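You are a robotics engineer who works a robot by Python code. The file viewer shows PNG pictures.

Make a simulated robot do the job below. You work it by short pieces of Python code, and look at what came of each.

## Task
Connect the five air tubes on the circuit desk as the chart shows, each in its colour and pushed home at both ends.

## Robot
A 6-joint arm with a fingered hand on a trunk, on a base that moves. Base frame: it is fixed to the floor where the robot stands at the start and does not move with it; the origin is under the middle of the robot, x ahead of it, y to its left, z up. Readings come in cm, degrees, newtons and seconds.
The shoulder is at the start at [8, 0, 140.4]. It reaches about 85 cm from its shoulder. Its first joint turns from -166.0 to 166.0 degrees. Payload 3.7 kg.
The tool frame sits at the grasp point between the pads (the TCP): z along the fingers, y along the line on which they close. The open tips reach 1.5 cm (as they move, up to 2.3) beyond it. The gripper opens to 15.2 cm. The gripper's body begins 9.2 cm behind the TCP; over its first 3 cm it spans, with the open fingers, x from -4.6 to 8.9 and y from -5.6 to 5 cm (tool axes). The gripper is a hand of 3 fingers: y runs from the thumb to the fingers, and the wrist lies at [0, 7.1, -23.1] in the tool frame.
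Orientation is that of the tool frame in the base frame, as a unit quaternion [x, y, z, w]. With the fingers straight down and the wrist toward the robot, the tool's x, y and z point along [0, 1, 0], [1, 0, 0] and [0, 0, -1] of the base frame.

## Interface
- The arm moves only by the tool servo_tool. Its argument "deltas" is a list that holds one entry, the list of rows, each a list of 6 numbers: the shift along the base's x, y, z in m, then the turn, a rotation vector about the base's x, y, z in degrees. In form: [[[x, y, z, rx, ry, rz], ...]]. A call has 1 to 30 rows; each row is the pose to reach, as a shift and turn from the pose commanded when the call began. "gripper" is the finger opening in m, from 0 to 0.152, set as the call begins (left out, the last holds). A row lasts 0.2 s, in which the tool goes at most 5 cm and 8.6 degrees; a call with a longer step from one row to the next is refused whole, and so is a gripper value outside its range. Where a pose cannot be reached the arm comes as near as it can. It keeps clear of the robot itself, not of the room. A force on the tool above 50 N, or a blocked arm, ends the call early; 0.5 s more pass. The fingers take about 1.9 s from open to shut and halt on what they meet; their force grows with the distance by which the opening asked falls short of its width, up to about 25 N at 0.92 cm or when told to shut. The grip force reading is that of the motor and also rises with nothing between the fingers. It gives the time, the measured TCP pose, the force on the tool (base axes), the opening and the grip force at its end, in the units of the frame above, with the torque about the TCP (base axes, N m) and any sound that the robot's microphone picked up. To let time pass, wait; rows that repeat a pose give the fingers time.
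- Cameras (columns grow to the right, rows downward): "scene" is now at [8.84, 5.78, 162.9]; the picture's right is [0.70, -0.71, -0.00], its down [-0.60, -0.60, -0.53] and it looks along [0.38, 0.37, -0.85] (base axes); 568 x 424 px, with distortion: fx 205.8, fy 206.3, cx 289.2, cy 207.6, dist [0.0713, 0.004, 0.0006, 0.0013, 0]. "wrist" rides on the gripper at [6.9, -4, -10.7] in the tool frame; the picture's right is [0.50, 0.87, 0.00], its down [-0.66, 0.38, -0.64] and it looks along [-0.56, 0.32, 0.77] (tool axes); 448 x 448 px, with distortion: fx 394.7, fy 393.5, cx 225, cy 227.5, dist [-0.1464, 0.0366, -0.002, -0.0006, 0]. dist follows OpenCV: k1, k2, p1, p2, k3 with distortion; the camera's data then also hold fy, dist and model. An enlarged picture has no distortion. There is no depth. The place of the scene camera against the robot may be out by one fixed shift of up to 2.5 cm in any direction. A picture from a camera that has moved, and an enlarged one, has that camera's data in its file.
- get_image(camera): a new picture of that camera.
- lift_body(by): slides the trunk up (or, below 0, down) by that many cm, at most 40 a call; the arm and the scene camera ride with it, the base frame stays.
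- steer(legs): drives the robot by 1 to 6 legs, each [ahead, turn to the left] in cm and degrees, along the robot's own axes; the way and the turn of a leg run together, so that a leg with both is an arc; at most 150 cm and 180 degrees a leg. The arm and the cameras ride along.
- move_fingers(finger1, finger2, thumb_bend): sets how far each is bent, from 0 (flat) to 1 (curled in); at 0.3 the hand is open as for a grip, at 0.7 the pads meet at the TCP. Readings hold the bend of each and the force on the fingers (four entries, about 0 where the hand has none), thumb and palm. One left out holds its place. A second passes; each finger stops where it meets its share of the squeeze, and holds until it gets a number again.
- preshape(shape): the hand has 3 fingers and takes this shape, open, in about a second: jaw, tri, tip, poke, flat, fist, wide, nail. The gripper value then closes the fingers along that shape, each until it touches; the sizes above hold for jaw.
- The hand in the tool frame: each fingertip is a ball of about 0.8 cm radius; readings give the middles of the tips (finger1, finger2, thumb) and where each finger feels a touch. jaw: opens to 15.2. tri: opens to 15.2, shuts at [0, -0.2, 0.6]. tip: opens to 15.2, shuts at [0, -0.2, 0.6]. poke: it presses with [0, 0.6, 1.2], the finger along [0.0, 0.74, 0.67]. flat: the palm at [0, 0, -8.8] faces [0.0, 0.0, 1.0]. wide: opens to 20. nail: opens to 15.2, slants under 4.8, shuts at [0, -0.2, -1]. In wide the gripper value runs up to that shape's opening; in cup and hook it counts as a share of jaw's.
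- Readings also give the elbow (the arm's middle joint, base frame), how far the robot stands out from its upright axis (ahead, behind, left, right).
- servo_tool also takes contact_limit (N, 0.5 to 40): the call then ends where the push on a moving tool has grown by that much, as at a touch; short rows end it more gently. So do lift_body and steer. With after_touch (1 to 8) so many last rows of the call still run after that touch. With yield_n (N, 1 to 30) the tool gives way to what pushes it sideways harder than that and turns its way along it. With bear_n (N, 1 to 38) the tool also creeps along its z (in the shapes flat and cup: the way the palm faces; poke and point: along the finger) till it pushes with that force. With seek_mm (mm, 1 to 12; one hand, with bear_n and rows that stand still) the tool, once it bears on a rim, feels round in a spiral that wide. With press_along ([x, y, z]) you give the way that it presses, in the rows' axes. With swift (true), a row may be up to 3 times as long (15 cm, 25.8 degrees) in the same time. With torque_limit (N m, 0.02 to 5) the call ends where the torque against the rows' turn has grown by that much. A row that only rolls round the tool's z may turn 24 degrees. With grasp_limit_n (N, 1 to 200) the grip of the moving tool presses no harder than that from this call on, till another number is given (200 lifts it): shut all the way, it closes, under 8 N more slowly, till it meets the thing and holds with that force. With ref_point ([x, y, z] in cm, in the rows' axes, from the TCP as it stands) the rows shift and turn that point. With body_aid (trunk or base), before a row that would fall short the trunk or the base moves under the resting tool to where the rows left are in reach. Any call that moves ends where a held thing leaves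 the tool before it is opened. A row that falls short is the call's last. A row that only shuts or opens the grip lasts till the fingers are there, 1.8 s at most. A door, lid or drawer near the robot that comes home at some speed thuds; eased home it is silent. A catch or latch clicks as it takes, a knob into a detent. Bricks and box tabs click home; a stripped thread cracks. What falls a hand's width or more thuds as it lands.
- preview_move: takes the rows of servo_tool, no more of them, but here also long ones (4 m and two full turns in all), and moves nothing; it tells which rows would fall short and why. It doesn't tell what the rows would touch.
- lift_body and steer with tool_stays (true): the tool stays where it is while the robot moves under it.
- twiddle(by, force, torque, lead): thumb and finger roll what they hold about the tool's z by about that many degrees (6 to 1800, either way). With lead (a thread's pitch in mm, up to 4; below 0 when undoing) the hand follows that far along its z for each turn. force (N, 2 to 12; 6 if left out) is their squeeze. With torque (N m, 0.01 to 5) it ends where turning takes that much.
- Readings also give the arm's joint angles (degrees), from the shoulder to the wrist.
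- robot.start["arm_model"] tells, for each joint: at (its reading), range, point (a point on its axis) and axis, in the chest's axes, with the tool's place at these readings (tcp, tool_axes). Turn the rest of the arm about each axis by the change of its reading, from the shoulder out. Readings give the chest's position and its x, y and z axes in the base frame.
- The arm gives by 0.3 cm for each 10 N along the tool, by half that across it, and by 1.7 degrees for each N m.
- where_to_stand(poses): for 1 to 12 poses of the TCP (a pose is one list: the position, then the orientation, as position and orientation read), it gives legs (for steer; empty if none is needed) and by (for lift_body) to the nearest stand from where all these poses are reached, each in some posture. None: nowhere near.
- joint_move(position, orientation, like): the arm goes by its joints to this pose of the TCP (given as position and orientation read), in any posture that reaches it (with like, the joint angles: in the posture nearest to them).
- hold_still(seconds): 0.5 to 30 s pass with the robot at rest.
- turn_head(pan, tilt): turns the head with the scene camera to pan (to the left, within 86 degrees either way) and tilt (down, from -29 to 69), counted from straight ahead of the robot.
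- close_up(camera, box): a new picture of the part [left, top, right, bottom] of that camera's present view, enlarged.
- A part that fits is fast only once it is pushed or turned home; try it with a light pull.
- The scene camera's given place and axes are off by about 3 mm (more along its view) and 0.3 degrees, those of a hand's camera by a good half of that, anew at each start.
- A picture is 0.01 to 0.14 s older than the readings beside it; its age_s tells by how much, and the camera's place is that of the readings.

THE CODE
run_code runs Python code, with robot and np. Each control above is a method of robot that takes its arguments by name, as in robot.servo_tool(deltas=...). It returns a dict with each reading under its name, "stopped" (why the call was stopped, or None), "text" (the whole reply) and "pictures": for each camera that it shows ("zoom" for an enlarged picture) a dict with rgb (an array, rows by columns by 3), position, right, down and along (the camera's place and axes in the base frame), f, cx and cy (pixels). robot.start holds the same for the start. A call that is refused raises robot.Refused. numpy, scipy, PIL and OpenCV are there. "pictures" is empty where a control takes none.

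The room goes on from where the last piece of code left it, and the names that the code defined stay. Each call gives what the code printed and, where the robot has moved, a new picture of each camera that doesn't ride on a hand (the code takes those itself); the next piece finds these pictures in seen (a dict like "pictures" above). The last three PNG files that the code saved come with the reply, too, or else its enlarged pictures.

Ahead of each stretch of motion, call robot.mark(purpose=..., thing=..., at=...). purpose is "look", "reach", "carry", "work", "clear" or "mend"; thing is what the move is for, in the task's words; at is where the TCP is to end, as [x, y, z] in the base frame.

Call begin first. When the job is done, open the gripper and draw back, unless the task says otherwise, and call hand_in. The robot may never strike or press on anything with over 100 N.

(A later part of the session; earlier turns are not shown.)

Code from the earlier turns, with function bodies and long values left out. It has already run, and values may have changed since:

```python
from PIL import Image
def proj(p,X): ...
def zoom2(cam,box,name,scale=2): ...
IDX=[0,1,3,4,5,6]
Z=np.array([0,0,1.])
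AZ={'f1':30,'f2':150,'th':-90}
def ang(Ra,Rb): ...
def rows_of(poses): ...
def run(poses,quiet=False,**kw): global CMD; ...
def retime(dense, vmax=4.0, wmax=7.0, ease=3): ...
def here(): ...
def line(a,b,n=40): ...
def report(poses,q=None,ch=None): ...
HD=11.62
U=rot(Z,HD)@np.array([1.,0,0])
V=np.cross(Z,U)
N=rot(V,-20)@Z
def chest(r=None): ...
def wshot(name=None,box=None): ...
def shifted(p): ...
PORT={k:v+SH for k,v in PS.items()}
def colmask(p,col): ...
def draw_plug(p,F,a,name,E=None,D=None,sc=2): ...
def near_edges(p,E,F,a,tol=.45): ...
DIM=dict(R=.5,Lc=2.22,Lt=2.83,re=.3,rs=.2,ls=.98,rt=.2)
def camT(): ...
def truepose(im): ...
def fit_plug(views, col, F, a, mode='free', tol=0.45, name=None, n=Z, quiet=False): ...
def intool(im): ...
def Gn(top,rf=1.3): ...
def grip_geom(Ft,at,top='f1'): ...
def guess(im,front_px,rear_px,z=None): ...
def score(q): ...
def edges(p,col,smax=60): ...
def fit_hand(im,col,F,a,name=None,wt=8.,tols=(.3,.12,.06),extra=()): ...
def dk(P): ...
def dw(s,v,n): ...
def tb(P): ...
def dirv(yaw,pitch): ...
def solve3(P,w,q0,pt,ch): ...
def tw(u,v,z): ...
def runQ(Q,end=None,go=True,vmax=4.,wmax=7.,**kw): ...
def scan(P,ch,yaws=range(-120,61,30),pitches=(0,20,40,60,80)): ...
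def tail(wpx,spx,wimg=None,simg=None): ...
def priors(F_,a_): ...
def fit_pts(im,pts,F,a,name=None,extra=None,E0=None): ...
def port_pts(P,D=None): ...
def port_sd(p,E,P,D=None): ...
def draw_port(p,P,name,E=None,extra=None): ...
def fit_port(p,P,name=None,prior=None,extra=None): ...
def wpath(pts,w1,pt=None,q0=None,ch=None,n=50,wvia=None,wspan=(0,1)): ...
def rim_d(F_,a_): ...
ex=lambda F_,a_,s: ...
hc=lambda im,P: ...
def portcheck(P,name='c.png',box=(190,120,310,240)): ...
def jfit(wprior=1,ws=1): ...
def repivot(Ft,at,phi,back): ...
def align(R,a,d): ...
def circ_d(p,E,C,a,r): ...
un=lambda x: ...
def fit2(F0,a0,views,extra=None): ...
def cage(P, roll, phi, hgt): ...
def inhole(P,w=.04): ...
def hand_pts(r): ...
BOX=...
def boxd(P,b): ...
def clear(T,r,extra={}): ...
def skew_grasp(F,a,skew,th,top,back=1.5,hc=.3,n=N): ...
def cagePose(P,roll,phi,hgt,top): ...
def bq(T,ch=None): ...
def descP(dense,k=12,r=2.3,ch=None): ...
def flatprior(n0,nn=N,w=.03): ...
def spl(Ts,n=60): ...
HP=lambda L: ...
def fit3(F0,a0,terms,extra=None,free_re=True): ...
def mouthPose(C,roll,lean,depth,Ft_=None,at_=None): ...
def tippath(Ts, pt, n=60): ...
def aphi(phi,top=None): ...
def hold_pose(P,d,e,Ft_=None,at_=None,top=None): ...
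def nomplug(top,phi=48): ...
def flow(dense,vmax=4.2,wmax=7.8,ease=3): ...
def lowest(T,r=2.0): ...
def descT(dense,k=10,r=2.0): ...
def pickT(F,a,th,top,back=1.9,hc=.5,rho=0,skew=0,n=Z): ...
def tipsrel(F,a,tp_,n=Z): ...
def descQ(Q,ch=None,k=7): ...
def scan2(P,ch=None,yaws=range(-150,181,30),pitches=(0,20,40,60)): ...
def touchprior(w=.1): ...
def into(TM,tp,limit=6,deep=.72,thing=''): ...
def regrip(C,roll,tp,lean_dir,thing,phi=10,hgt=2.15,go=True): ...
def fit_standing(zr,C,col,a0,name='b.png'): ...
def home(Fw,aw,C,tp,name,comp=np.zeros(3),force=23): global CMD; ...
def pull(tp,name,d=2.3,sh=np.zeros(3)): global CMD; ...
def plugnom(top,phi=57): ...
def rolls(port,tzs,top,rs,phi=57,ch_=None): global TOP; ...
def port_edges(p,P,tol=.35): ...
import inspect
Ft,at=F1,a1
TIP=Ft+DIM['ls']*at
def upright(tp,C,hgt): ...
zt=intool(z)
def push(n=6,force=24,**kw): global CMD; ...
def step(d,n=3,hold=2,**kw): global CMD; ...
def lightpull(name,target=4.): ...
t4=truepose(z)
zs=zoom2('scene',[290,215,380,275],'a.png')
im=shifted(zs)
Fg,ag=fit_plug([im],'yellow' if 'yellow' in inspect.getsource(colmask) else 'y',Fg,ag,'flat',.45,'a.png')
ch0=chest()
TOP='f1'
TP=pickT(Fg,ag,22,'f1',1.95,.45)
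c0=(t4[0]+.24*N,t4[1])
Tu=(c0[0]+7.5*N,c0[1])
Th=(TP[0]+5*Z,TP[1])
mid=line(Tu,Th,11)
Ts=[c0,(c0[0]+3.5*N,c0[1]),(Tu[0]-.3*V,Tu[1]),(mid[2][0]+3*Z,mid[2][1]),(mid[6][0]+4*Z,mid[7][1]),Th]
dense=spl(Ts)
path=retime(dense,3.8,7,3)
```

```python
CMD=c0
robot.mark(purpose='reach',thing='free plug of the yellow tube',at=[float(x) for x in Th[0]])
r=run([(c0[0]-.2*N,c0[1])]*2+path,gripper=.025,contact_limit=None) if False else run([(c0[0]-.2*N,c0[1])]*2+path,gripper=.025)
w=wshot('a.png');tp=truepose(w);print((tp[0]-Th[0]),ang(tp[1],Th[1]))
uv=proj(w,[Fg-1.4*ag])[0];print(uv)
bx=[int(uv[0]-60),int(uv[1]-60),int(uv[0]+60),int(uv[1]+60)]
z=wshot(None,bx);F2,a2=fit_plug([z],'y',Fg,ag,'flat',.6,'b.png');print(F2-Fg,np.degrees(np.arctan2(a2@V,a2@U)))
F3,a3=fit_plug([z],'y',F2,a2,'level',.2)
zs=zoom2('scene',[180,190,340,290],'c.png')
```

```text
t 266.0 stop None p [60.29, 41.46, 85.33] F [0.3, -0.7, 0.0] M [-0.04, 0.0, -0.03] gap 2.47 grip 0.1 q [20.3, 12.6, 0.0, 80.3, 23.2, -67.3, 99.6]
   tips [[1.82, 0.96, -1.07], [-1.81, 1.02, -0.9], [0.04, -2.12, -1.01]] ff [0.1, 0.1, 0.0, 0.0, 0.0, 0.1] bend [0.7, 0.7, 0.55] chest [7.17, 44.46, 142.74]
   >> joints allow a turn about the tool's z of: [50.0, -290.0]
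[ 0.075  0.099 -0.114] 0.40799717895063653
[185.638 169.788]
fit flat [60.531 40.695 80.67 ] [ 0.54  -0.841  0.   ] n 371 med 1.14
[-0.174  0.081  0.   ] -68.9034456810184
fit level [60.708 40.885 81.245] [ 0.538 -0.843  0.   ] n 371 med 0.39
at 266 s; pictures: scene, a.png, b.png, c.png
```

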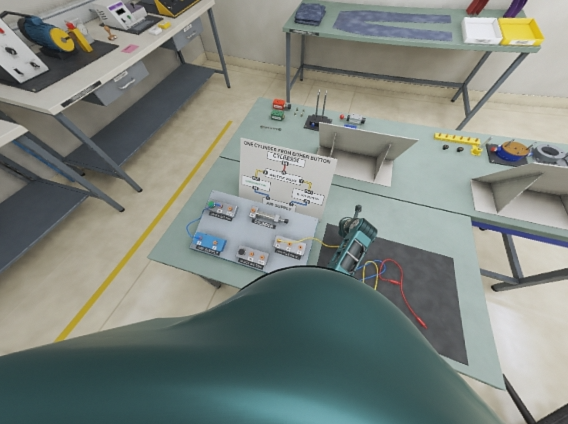

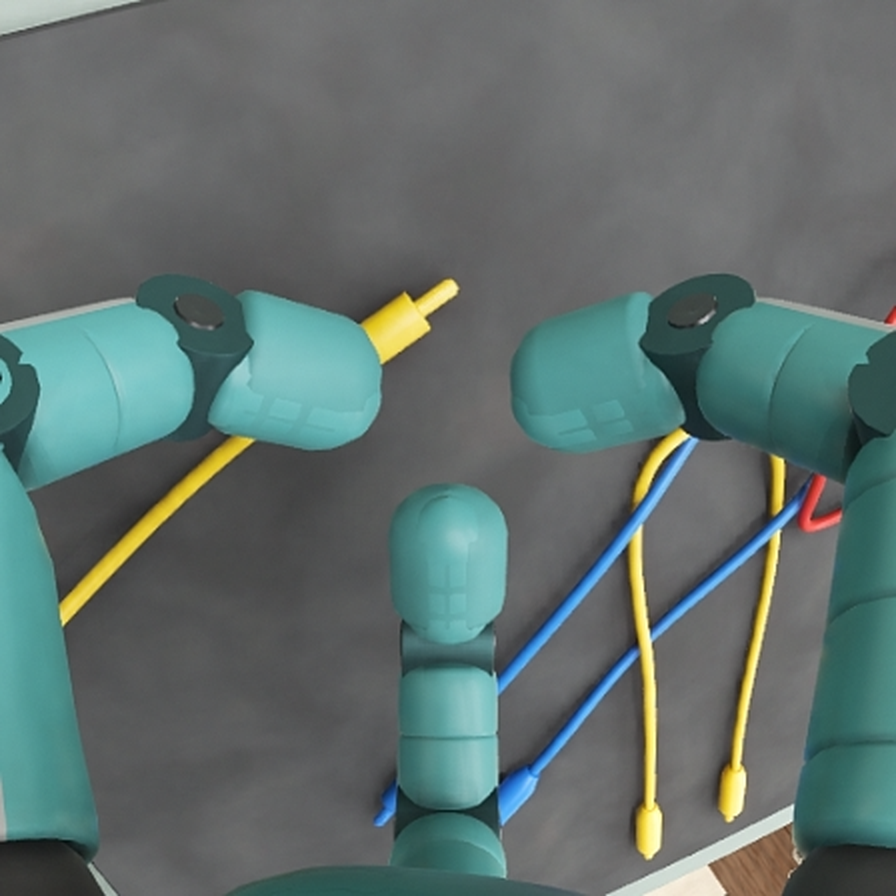

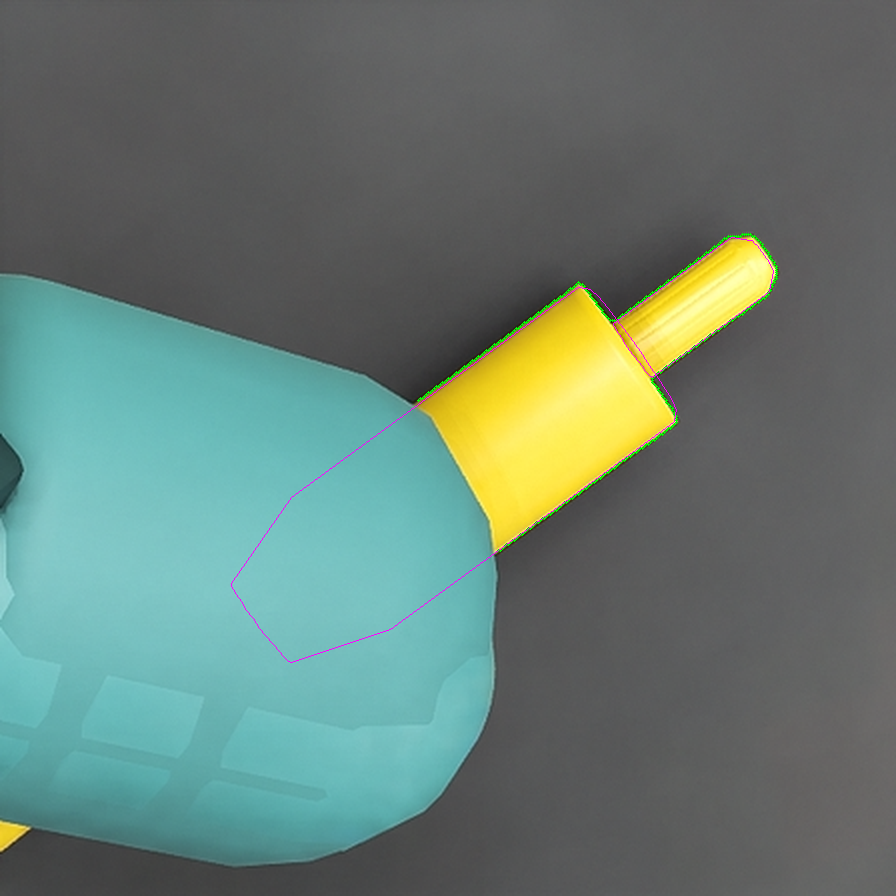

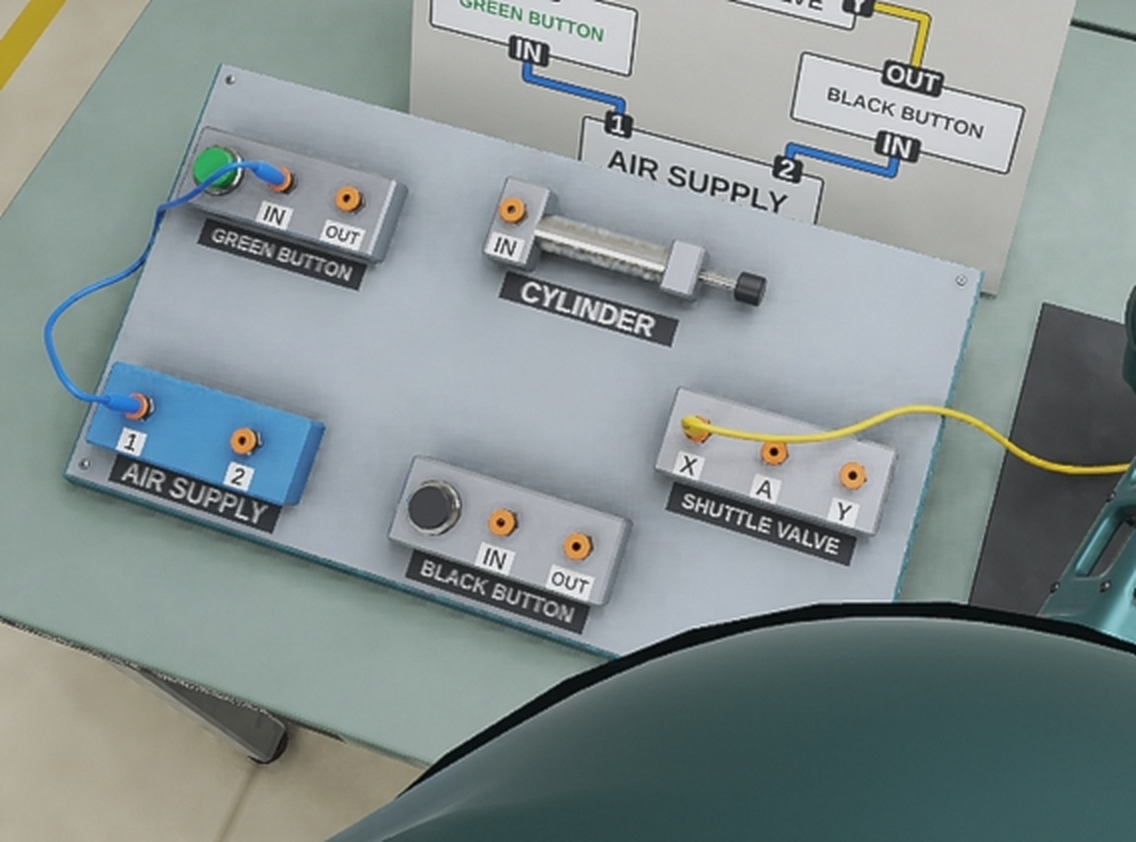

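```python
def near_pick(F,a,top,col,thing,th=22,back=1.95,hc=.45,rho=0,skew=0,up=1.0):
    global TP,CMD,Fg,ag,tp,z
    TP=pickT(F,a,th,top,back,hc,rho,skew);T1=(TP[0]+up*Z,TP[1])
    robot.mark(purpose='reach',thing=thing,at=[float(x) for x in TP[0]])
    c0=here();r=run(retime(spl([c0,(T1[0]+1.3*Z,T1[1]),T1],20),1.6,6,2),gripper=.017)
    w=wshot('a.png');tp=truepose(w);uv=proj(w,[F-.9*a])[0];z=wshot(None,[int(uv[0]-65),int(uv[1]-65),int(uv[0]+65),int(uv[1]+65)])
    Fg,ag=fit_plug([z],col,F,a,'flat',.45,'b.png');print('shift',Fg-F,'yaw',np.degrees(np.arctan2(ag@V,ag@U)),'pose err',tp[0]-T1[0])
    print('tips',tipsrel(Fg,ag,tp))
near_pick(F2,a2,'f1','y','free plug of the yellow tube')
```

```text
t 267.3 stop None p [59.88, 41.45, 81.37] F [0.4, -0.6, -0.1] M [0.03, 0.0, -0.03] gap 1.7 grip 0.0 q [20.1, 13.4, 0.0, 70.3, 24.8, -58.8, 96.0]
   tips [[1.54, 0.88, -1.04], [-1.38, 0.86, -1.02], [0.1, -1.66, -1.03]] ff [0.0, 0.1, 0.0, 0.0, 0.0, 0.1] bend [0.71, 0.72, 0.58] chest [7.19, 44.46, 142.74]
   >> joints allow a turn about the tool's z of: [50.0, -110.0]
fit flat [60.457 40.538 80.67 ] [ 0.547 -0.837  0.   ] n 436 med 1.07
shift [-0.074 -0.156  0.   ] yaw -68.47382434937695 pose err [ 0.02  -0.011  0.036]
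tips [[0.21, 0.16, 2.43], [-2.14, -1.27, 1.45], [-2.12, 1.65, 1.48]]
at 267 s; pictures: scene, a.png, b.png
```

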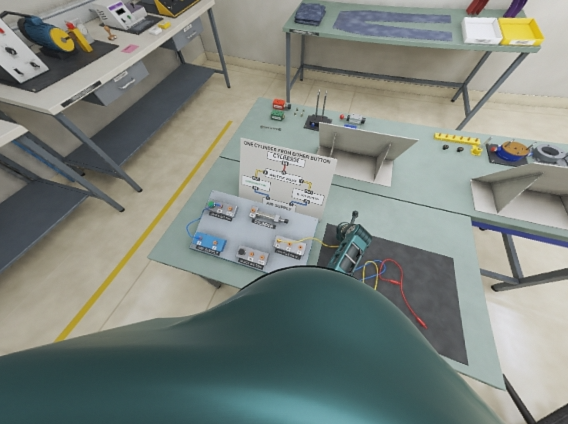

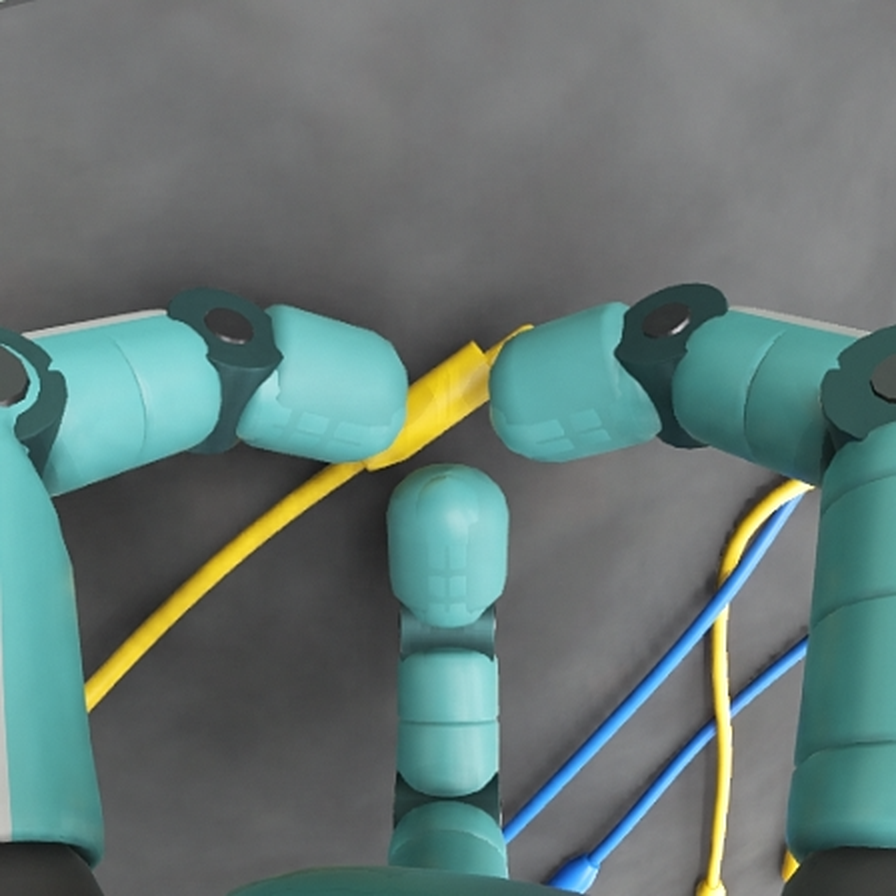

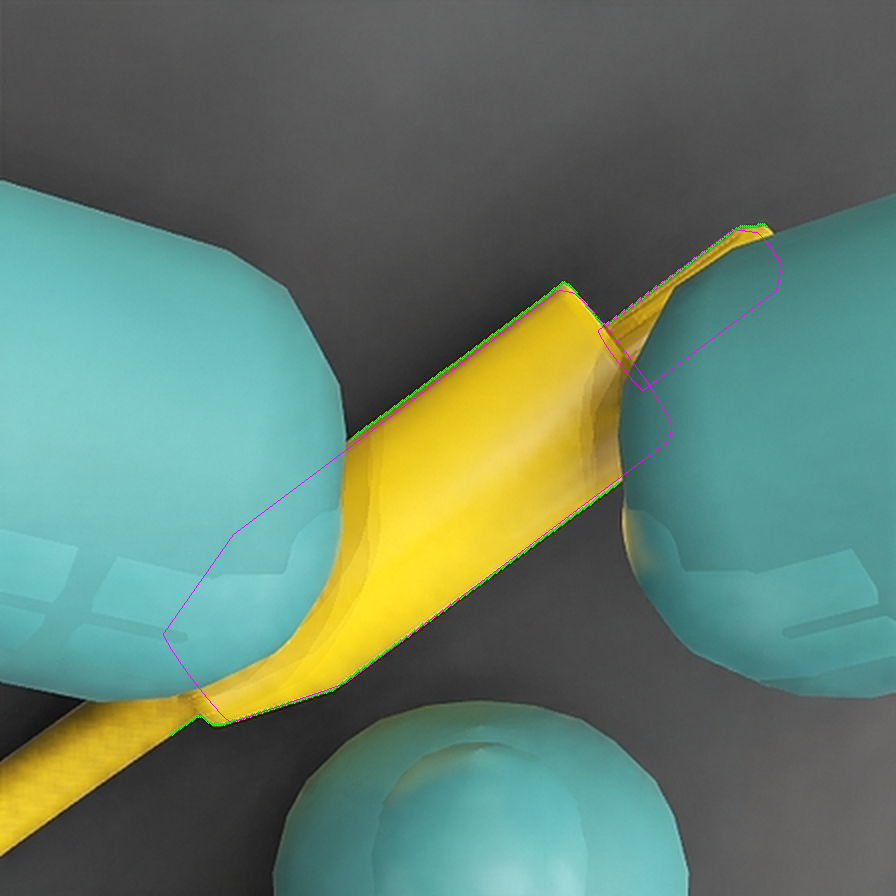

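```python
def down_pick(top,col,back=2.05,dep=1.25,limit=4.):
    global tp,z,Fg,ag
    t=np.array(tipsrel(Fg,ag,tp));k=[i for i,n_ in enumerate(('f1','f2','th')) if n_!=top];m=t[k].mean(0)
    d=-(m[0]+back)*ag-m[1]*np.cross(Z,ag);print('correct',np.round(d,2));c0=here()
    r=run([(c0[0]+d*min(1,f)-x*Z,c0[1]) for f,x in ((.7,.2),(1,.45),(1,.65),(1,.82),(1,.97),(1,1.11),(1,dep))],contact_limit=limit)
    w=wshot('a.png');tp=truepose(w);uv=proj(w,[Fg-.9*ag])[0];z=wshot(None,[int(uv[0]-65),int(uv[1]-65),int(uv[0]+65),int(uv[1]+65)])
    F_,a_=fit_plug([z],col,Fg,ag,'flat',.3,'b.png');print('shift',F_-Fg);print('tips',tipsrel(F_,a_,tp));Fg,ag=F_,a_
down_pick('f1','y')
```

```text
correct [-0.12 -0.17  0.  ]
t 269.1 stop stopped in row 7: the force on the tool changed by as much as was asked; the commanded pose now lies on the row's line, as far along as the tool got p [59.9, 41.31, 80.58] F [0.0, 0.3, 0.0] M [0.03, 0.04, -0.03] gap 1.75 grip 0.0 q [20.3, 13.8, 0.0, 68.0, 25.5, -57.2, 94.7]
   tips [[1.54, 0.88, -1.04], [-1.38, 0.86, -1.02], [0.1, -1.66, -1.03]] ff [0.0, 1.1, 0.1, 0.0, 0.1, 0.0] bend [0.71, 0.72, 0.58] chest [7.17, 44.46, 142.74]
   >> touch: [-, [-1.9, 0.55, -0.29], -]
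   >> joints allow a turn about the tool's z of: [50.0, -100.0]
   >> stopped in row 7: the force on the tool changed by as much as was asked; the commanded pose now lies on the row's line, as far along as the tool got
fit flat [60.372 40.682 80.67 ] [ 0.55  -0.835  0.   ] n 386 med 0.88
shift [-0.085  0.144  0.   ]
tips [[0.38, -0.06, 1.55], [-1.97, -1.48, 0.57], [-1.94, 1.44, 0.61]]
at 269 s; pictures: scene, a.png, b.png
```

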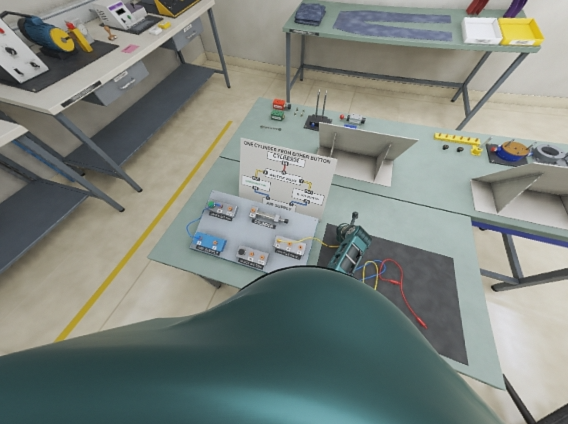

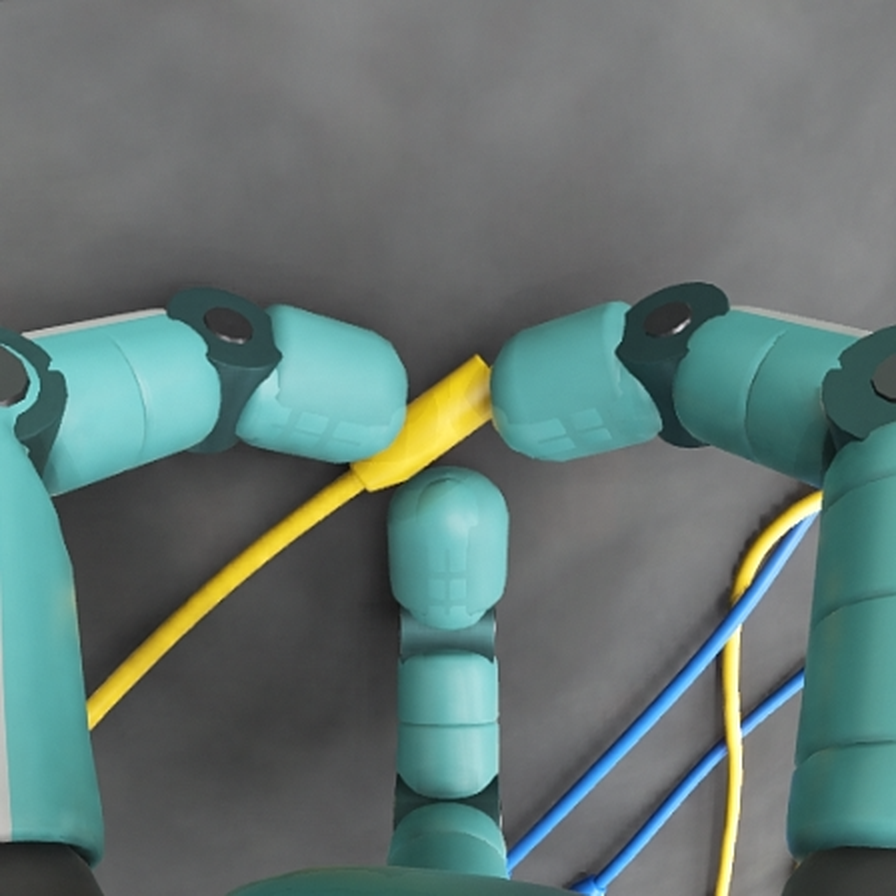

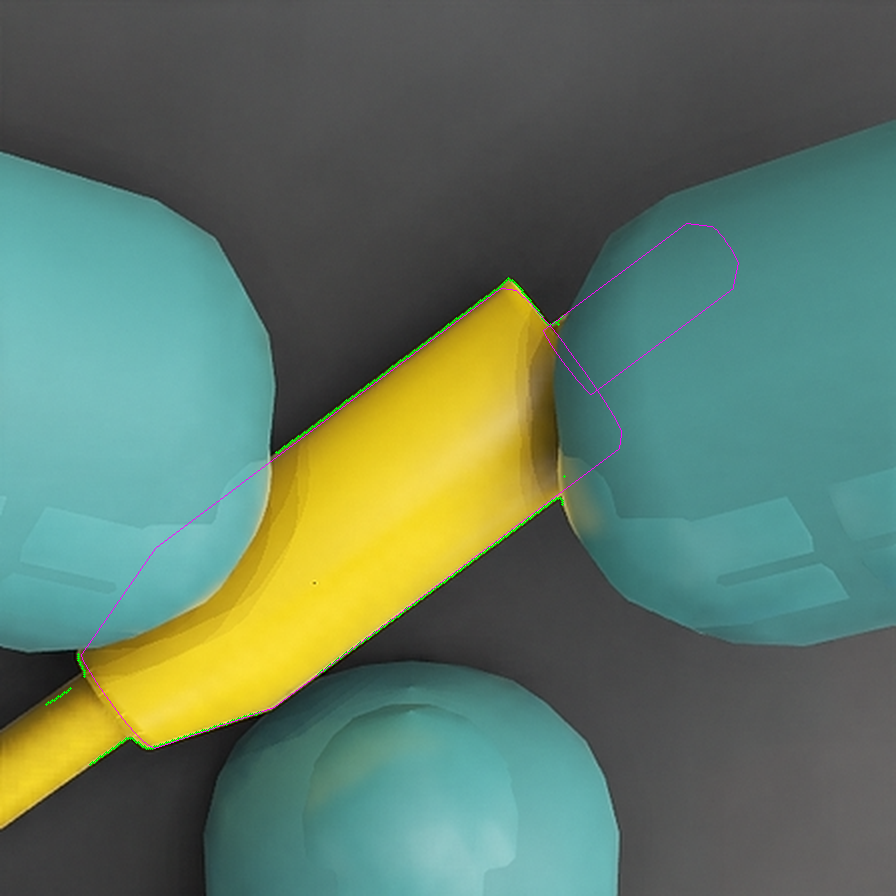

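```python
def close_pick(top,col,follow=.14):
    global CMD,Ft,at,TIP,tp,z,zt,TOP
    TOP=top;c0=here()
    r=run([(c0[0]-x*Z,c0[1]) for x in (.05,.1,follow,follow,follow,follow)],gripper=0.0,grasp_limit_n=5)
    z=wshot('a.png',[165,140,285,260]);return r
r=close_pick('f1','y')
```

```text
t 270.8 stop None p [59.97, 41.39, 80.55] F [-0.3, -0.9, 3.1] M [0.0, -0.02, 0.0] gap 1.05 grip 5.3 q [20.3, 13.9, 0.0, 67.7, 25.6, -56.8, 94.5]
   tips [[1.34, 0.66, -0.92], [-1.15, 0.61, -0.95], [0.06, -1.32, -1.0]] ff [6.7, 3.6, 0.0, 0.1, 4.3, 0.0] bend [0.72, 0.73, 0.6] chest [7.25, 44.54, 142.83]
   >> mean force: [0.12, -0.86, 3.36]
   >> touch: [[0.76, 0.47, -0.38], [-0.89, -0.06, -0.41], [-0.32, -0.77, -0.49]]
   >> joints allow a turn about the tool's z of: [50.0, -100.0]
at 271 s; pictures: scene, a.png
```

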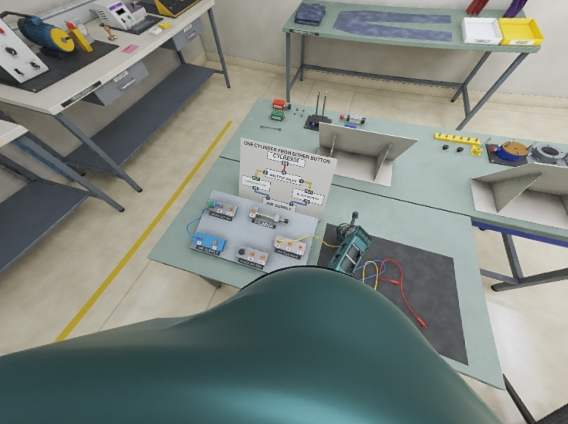

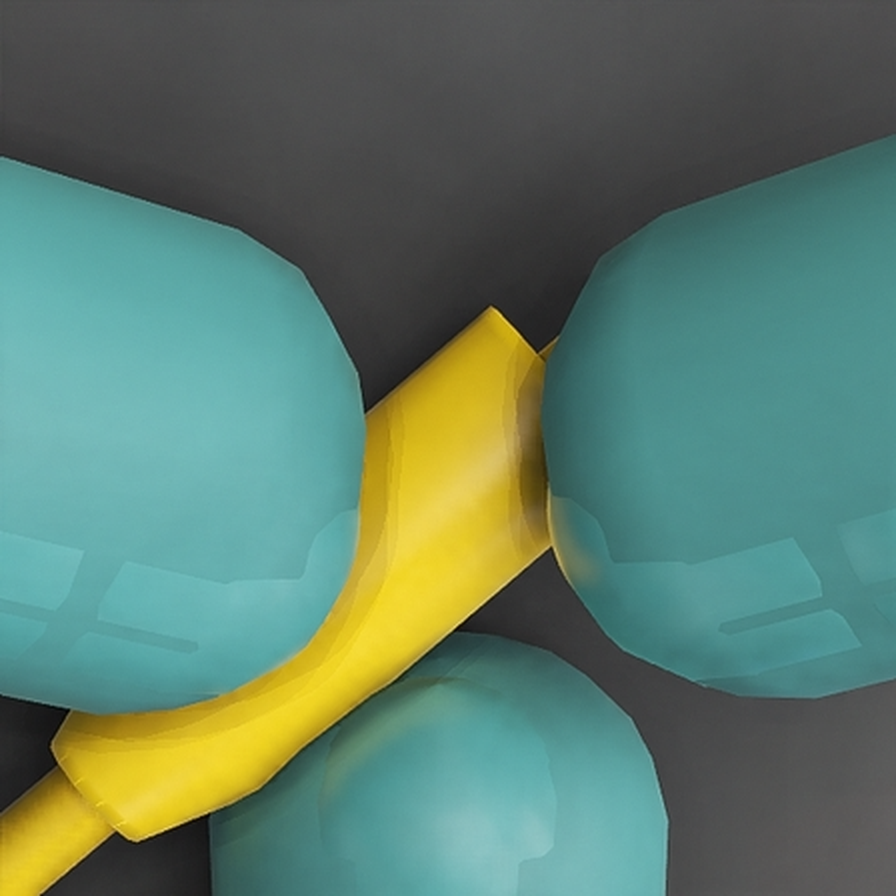

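```python
def lift_fit(col,thing,d,top):
    global Ft,at,TIP,zt,z
    c0=here();T=(c0[0]+d,c0[1])
    robot.mark(purpose='carry',thing=thing,at=[float(x) for x in T[0]])
    r=run([(c0[0]+.1*Z,c0[1])]+retime(spl([(c0[0]+.1*Z,c0[1]),(c0[0]+1.5*Z+.1*(d-d[2]*Z),c0[1]),T],20),2.2,7,2),gripper=0.0,grasp_limit_n=15)
    z=wshot(None,[165,140,285,260]);zt=intool(z);F0,a0=plugnom(top,60)
    Ft,at=fit_plug([zt],col,F0,a0,'free',.45,'b.png',n=np.array([0,0,1.]));grip_geom(Ft,at,top);TIP=Ft+DIM['ls']*at
    Image.fromarray(z['rgb']).resize((896,896),Image.LANCZOS).save('a.png')
lift_fit('y','yellow tube to green button OUT',5*Z+1.0*V,'f1')
```

```text
t 272.3 stop None p [59.53, 42.4, 85.55] F [0.1, 0.7, -0.1] M [-0.03, 0.0, 0.01] gap 0.98 grip 10.1 q [18.8, 11.4, 0.0, 82.1, 22.4, -67.3, 101.6]
   tips [[1.07, 0.72, -1.07], [-0.97, 0.6, -1.08], [0.06, -1.32, -1.0]] ff [8.2, 7.8, 0.0, 0.0, 10.6, 0.0] bend [0.73, 0.74, 0.6] chest [7.3, 44.55, 142.83]
   >> touch: [[0.65, 0.42, -0.31], [-0.83, -0.15, -0.5], [-0.41, -0.8, -0.54]]
   >> joints allow a turn about the tool's z of: [50.0, -290.0]
fit free [ 0.696  0.003 -0.218] [0.834 0.365 0.413] n 238 med 0.28
plug in tool [ 0.696  0.003 -0.218] [0.834 0.365 0.413] phi 65.6 lat -0.35 yaw -5.8
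   f1 (fwd,lat,up) [0.222 0.22  1.132]
   f2 (fwd,lat,up) [-1.528  1.108  0.56 ]
   th (fwd,lat,up) [-1.337 -0.989 -0.006]
   touch f1 [0.076 0.351 0.235]
   touch f2 [-1.445  0.546 -0.212]
   touch th [-1.349 -0.215 -0.326]
at 272 s; pictures: scene, b.png, a.png
```

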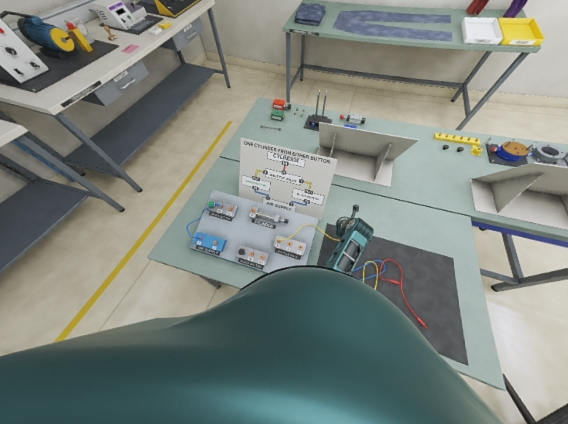

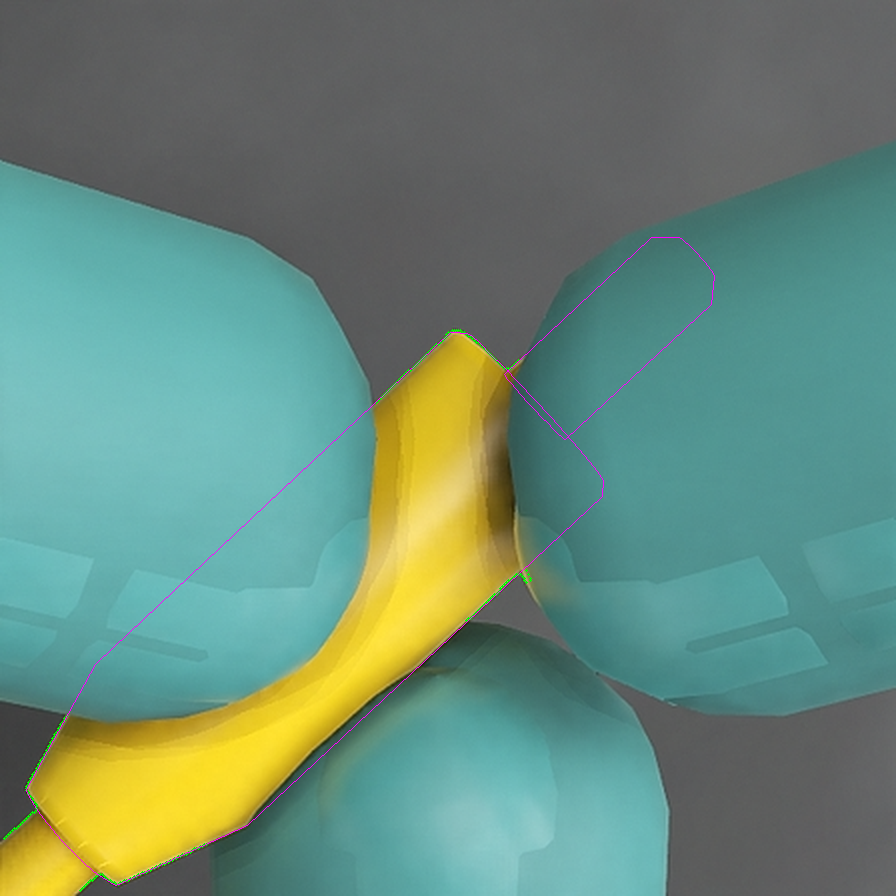

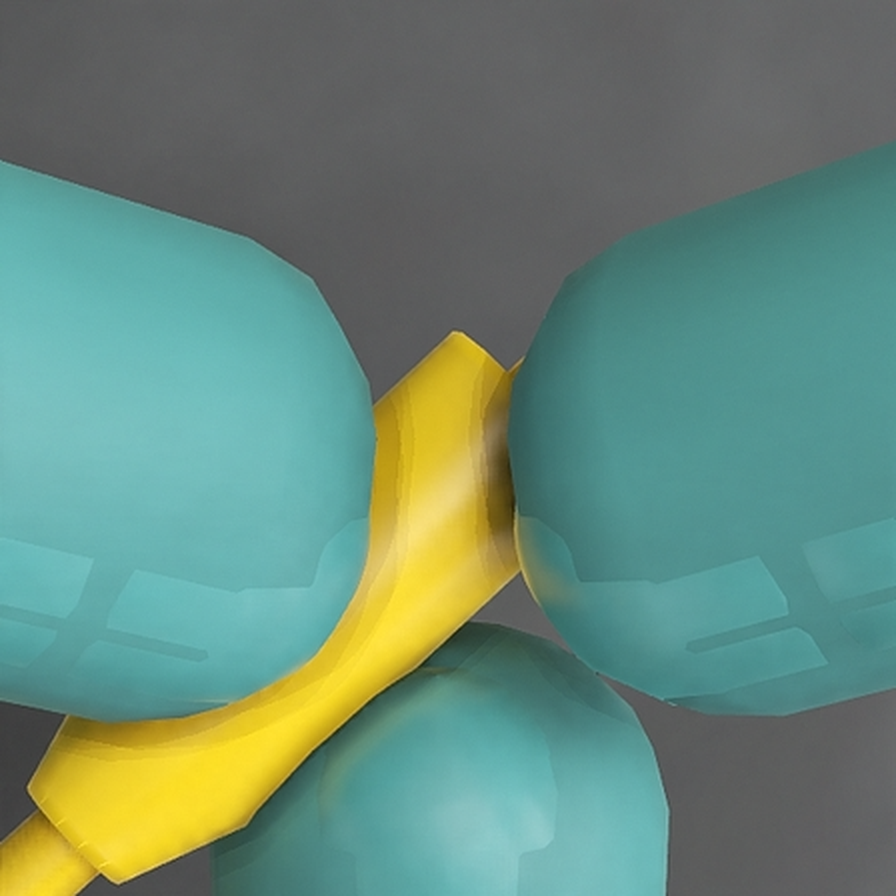

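```python
def refit(col,F0,a0,img,w=.07,name='b.png',tol=.12):
    E=near_edges(img,edges(img,col),F0,a0,tol);E=E[::max(1,len(E)//40)]
    import io,contextlib
    with contextlib.redirect_stdout(io.StringIO()) as s_: F_,a_=fit3(F0,a0,[(img,E,.8,'s')],touchprior(w))
    print(s_.getvalue()[-110:]);draw_plug(img,F_,a_,name,E);grip_geom(F_,a_,TOP);return F_,a_
Ft,at=refit('y',Ft,at,zt);TIP=Ft+DIM['ls']*at
CG=PORT['gOUT']+.15*N
for ro in (-65,-60,-55,-50,-45,-40):
    T=mouthPose(CG,ro,7,.45);print(ro,bq(T),bq((T[0]+2.5*N,T[1])),bq(cagePose(CG,ro,5,2,'f1')),clear(T,1.1))
z1=wshot('a.png',[160,235,200,275]);z2=wshot('c.png',[210,170,250,210])
```

```text
0.9 -0.3  4.8  9.2 -0.1 -0.1 -0.2  0.  -1.1  1.4  0.6  0.4 -0.2  1.6 -0.7] sd [0.006 0.074 0.027 0.028 0.01 ]

plug in tool [ 0.669  0.018 -0.177] [0.832 0.367 0.417] phi 65.4 lat -0.32 yaw -5.6
   f1 (fwd,lat,up) [0.219 0.192 1.169]
   f2 (fwd,lat,up) [-1.526  1.081  0.585]
   th (fwd,lat,up) [-1.34  -1.02   0.034]
   touch f1 [0.077 0.318 0.27 ]
   touch f2 [-1.442  0.514 -0.183]
   touch th [-1.348 -0.248 -0.292]
-65 (2, (-22, 38, 30, 88, -62, 104)) (20, (-23, 31, 48, 82, -62, 118)) (1, (-47, 21, 78, -5, -45, 171)) [(-0.17, 'f1t', 'gOUT'), (-0.1, 'f1k', 'grn'), (0.09, 'f1d', 'gOUT')]
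-60 None (12, (-23, 36, 40, 81, -66, 114)) (9, (-46, 22, 78, 1, -46, 163)) [(-0.18, 'f1t', 'gOUT'), (-0.1, 'f1k', 'grn'), (0.04, 'f1d', 'gOUT')]
-55 None (0, (-23, 43, 28, 81, -69, 109)) (17, (-46, 22, 78, 6, -48, 155)) [(-0.19, 'f1t', 'gOUT'), (-0.07, 'f1k', 'grn'), (0.01, 'f1d', 'gOUT')]
-50 None None (24, (-45, 23, 77, 10, -50, 148)) [(-0.19, 'f1t', 'gOUT'), (-0.02, 'f1d', 'gOUT'), (0.01, 'f1k', 'grn')]
-45 None None (30, (-44, 24, 77, 14, -52, 142)) [(-0.2, 'f1t', 'gOUT'), (-0.02, 'f1d', 'gOUT'), (0.08, 'f1k', 'grn')]
-40 None None (36, (-43, 25, 76, 18, -55, 136)) [(-0.2, 'f1t', 'gOUT'), (-0.02, 'f1d', 'gOUT'), (0.13, 'f1k', 'grn')]
at 272 s; pictures: b.png, a.png, c.png
```

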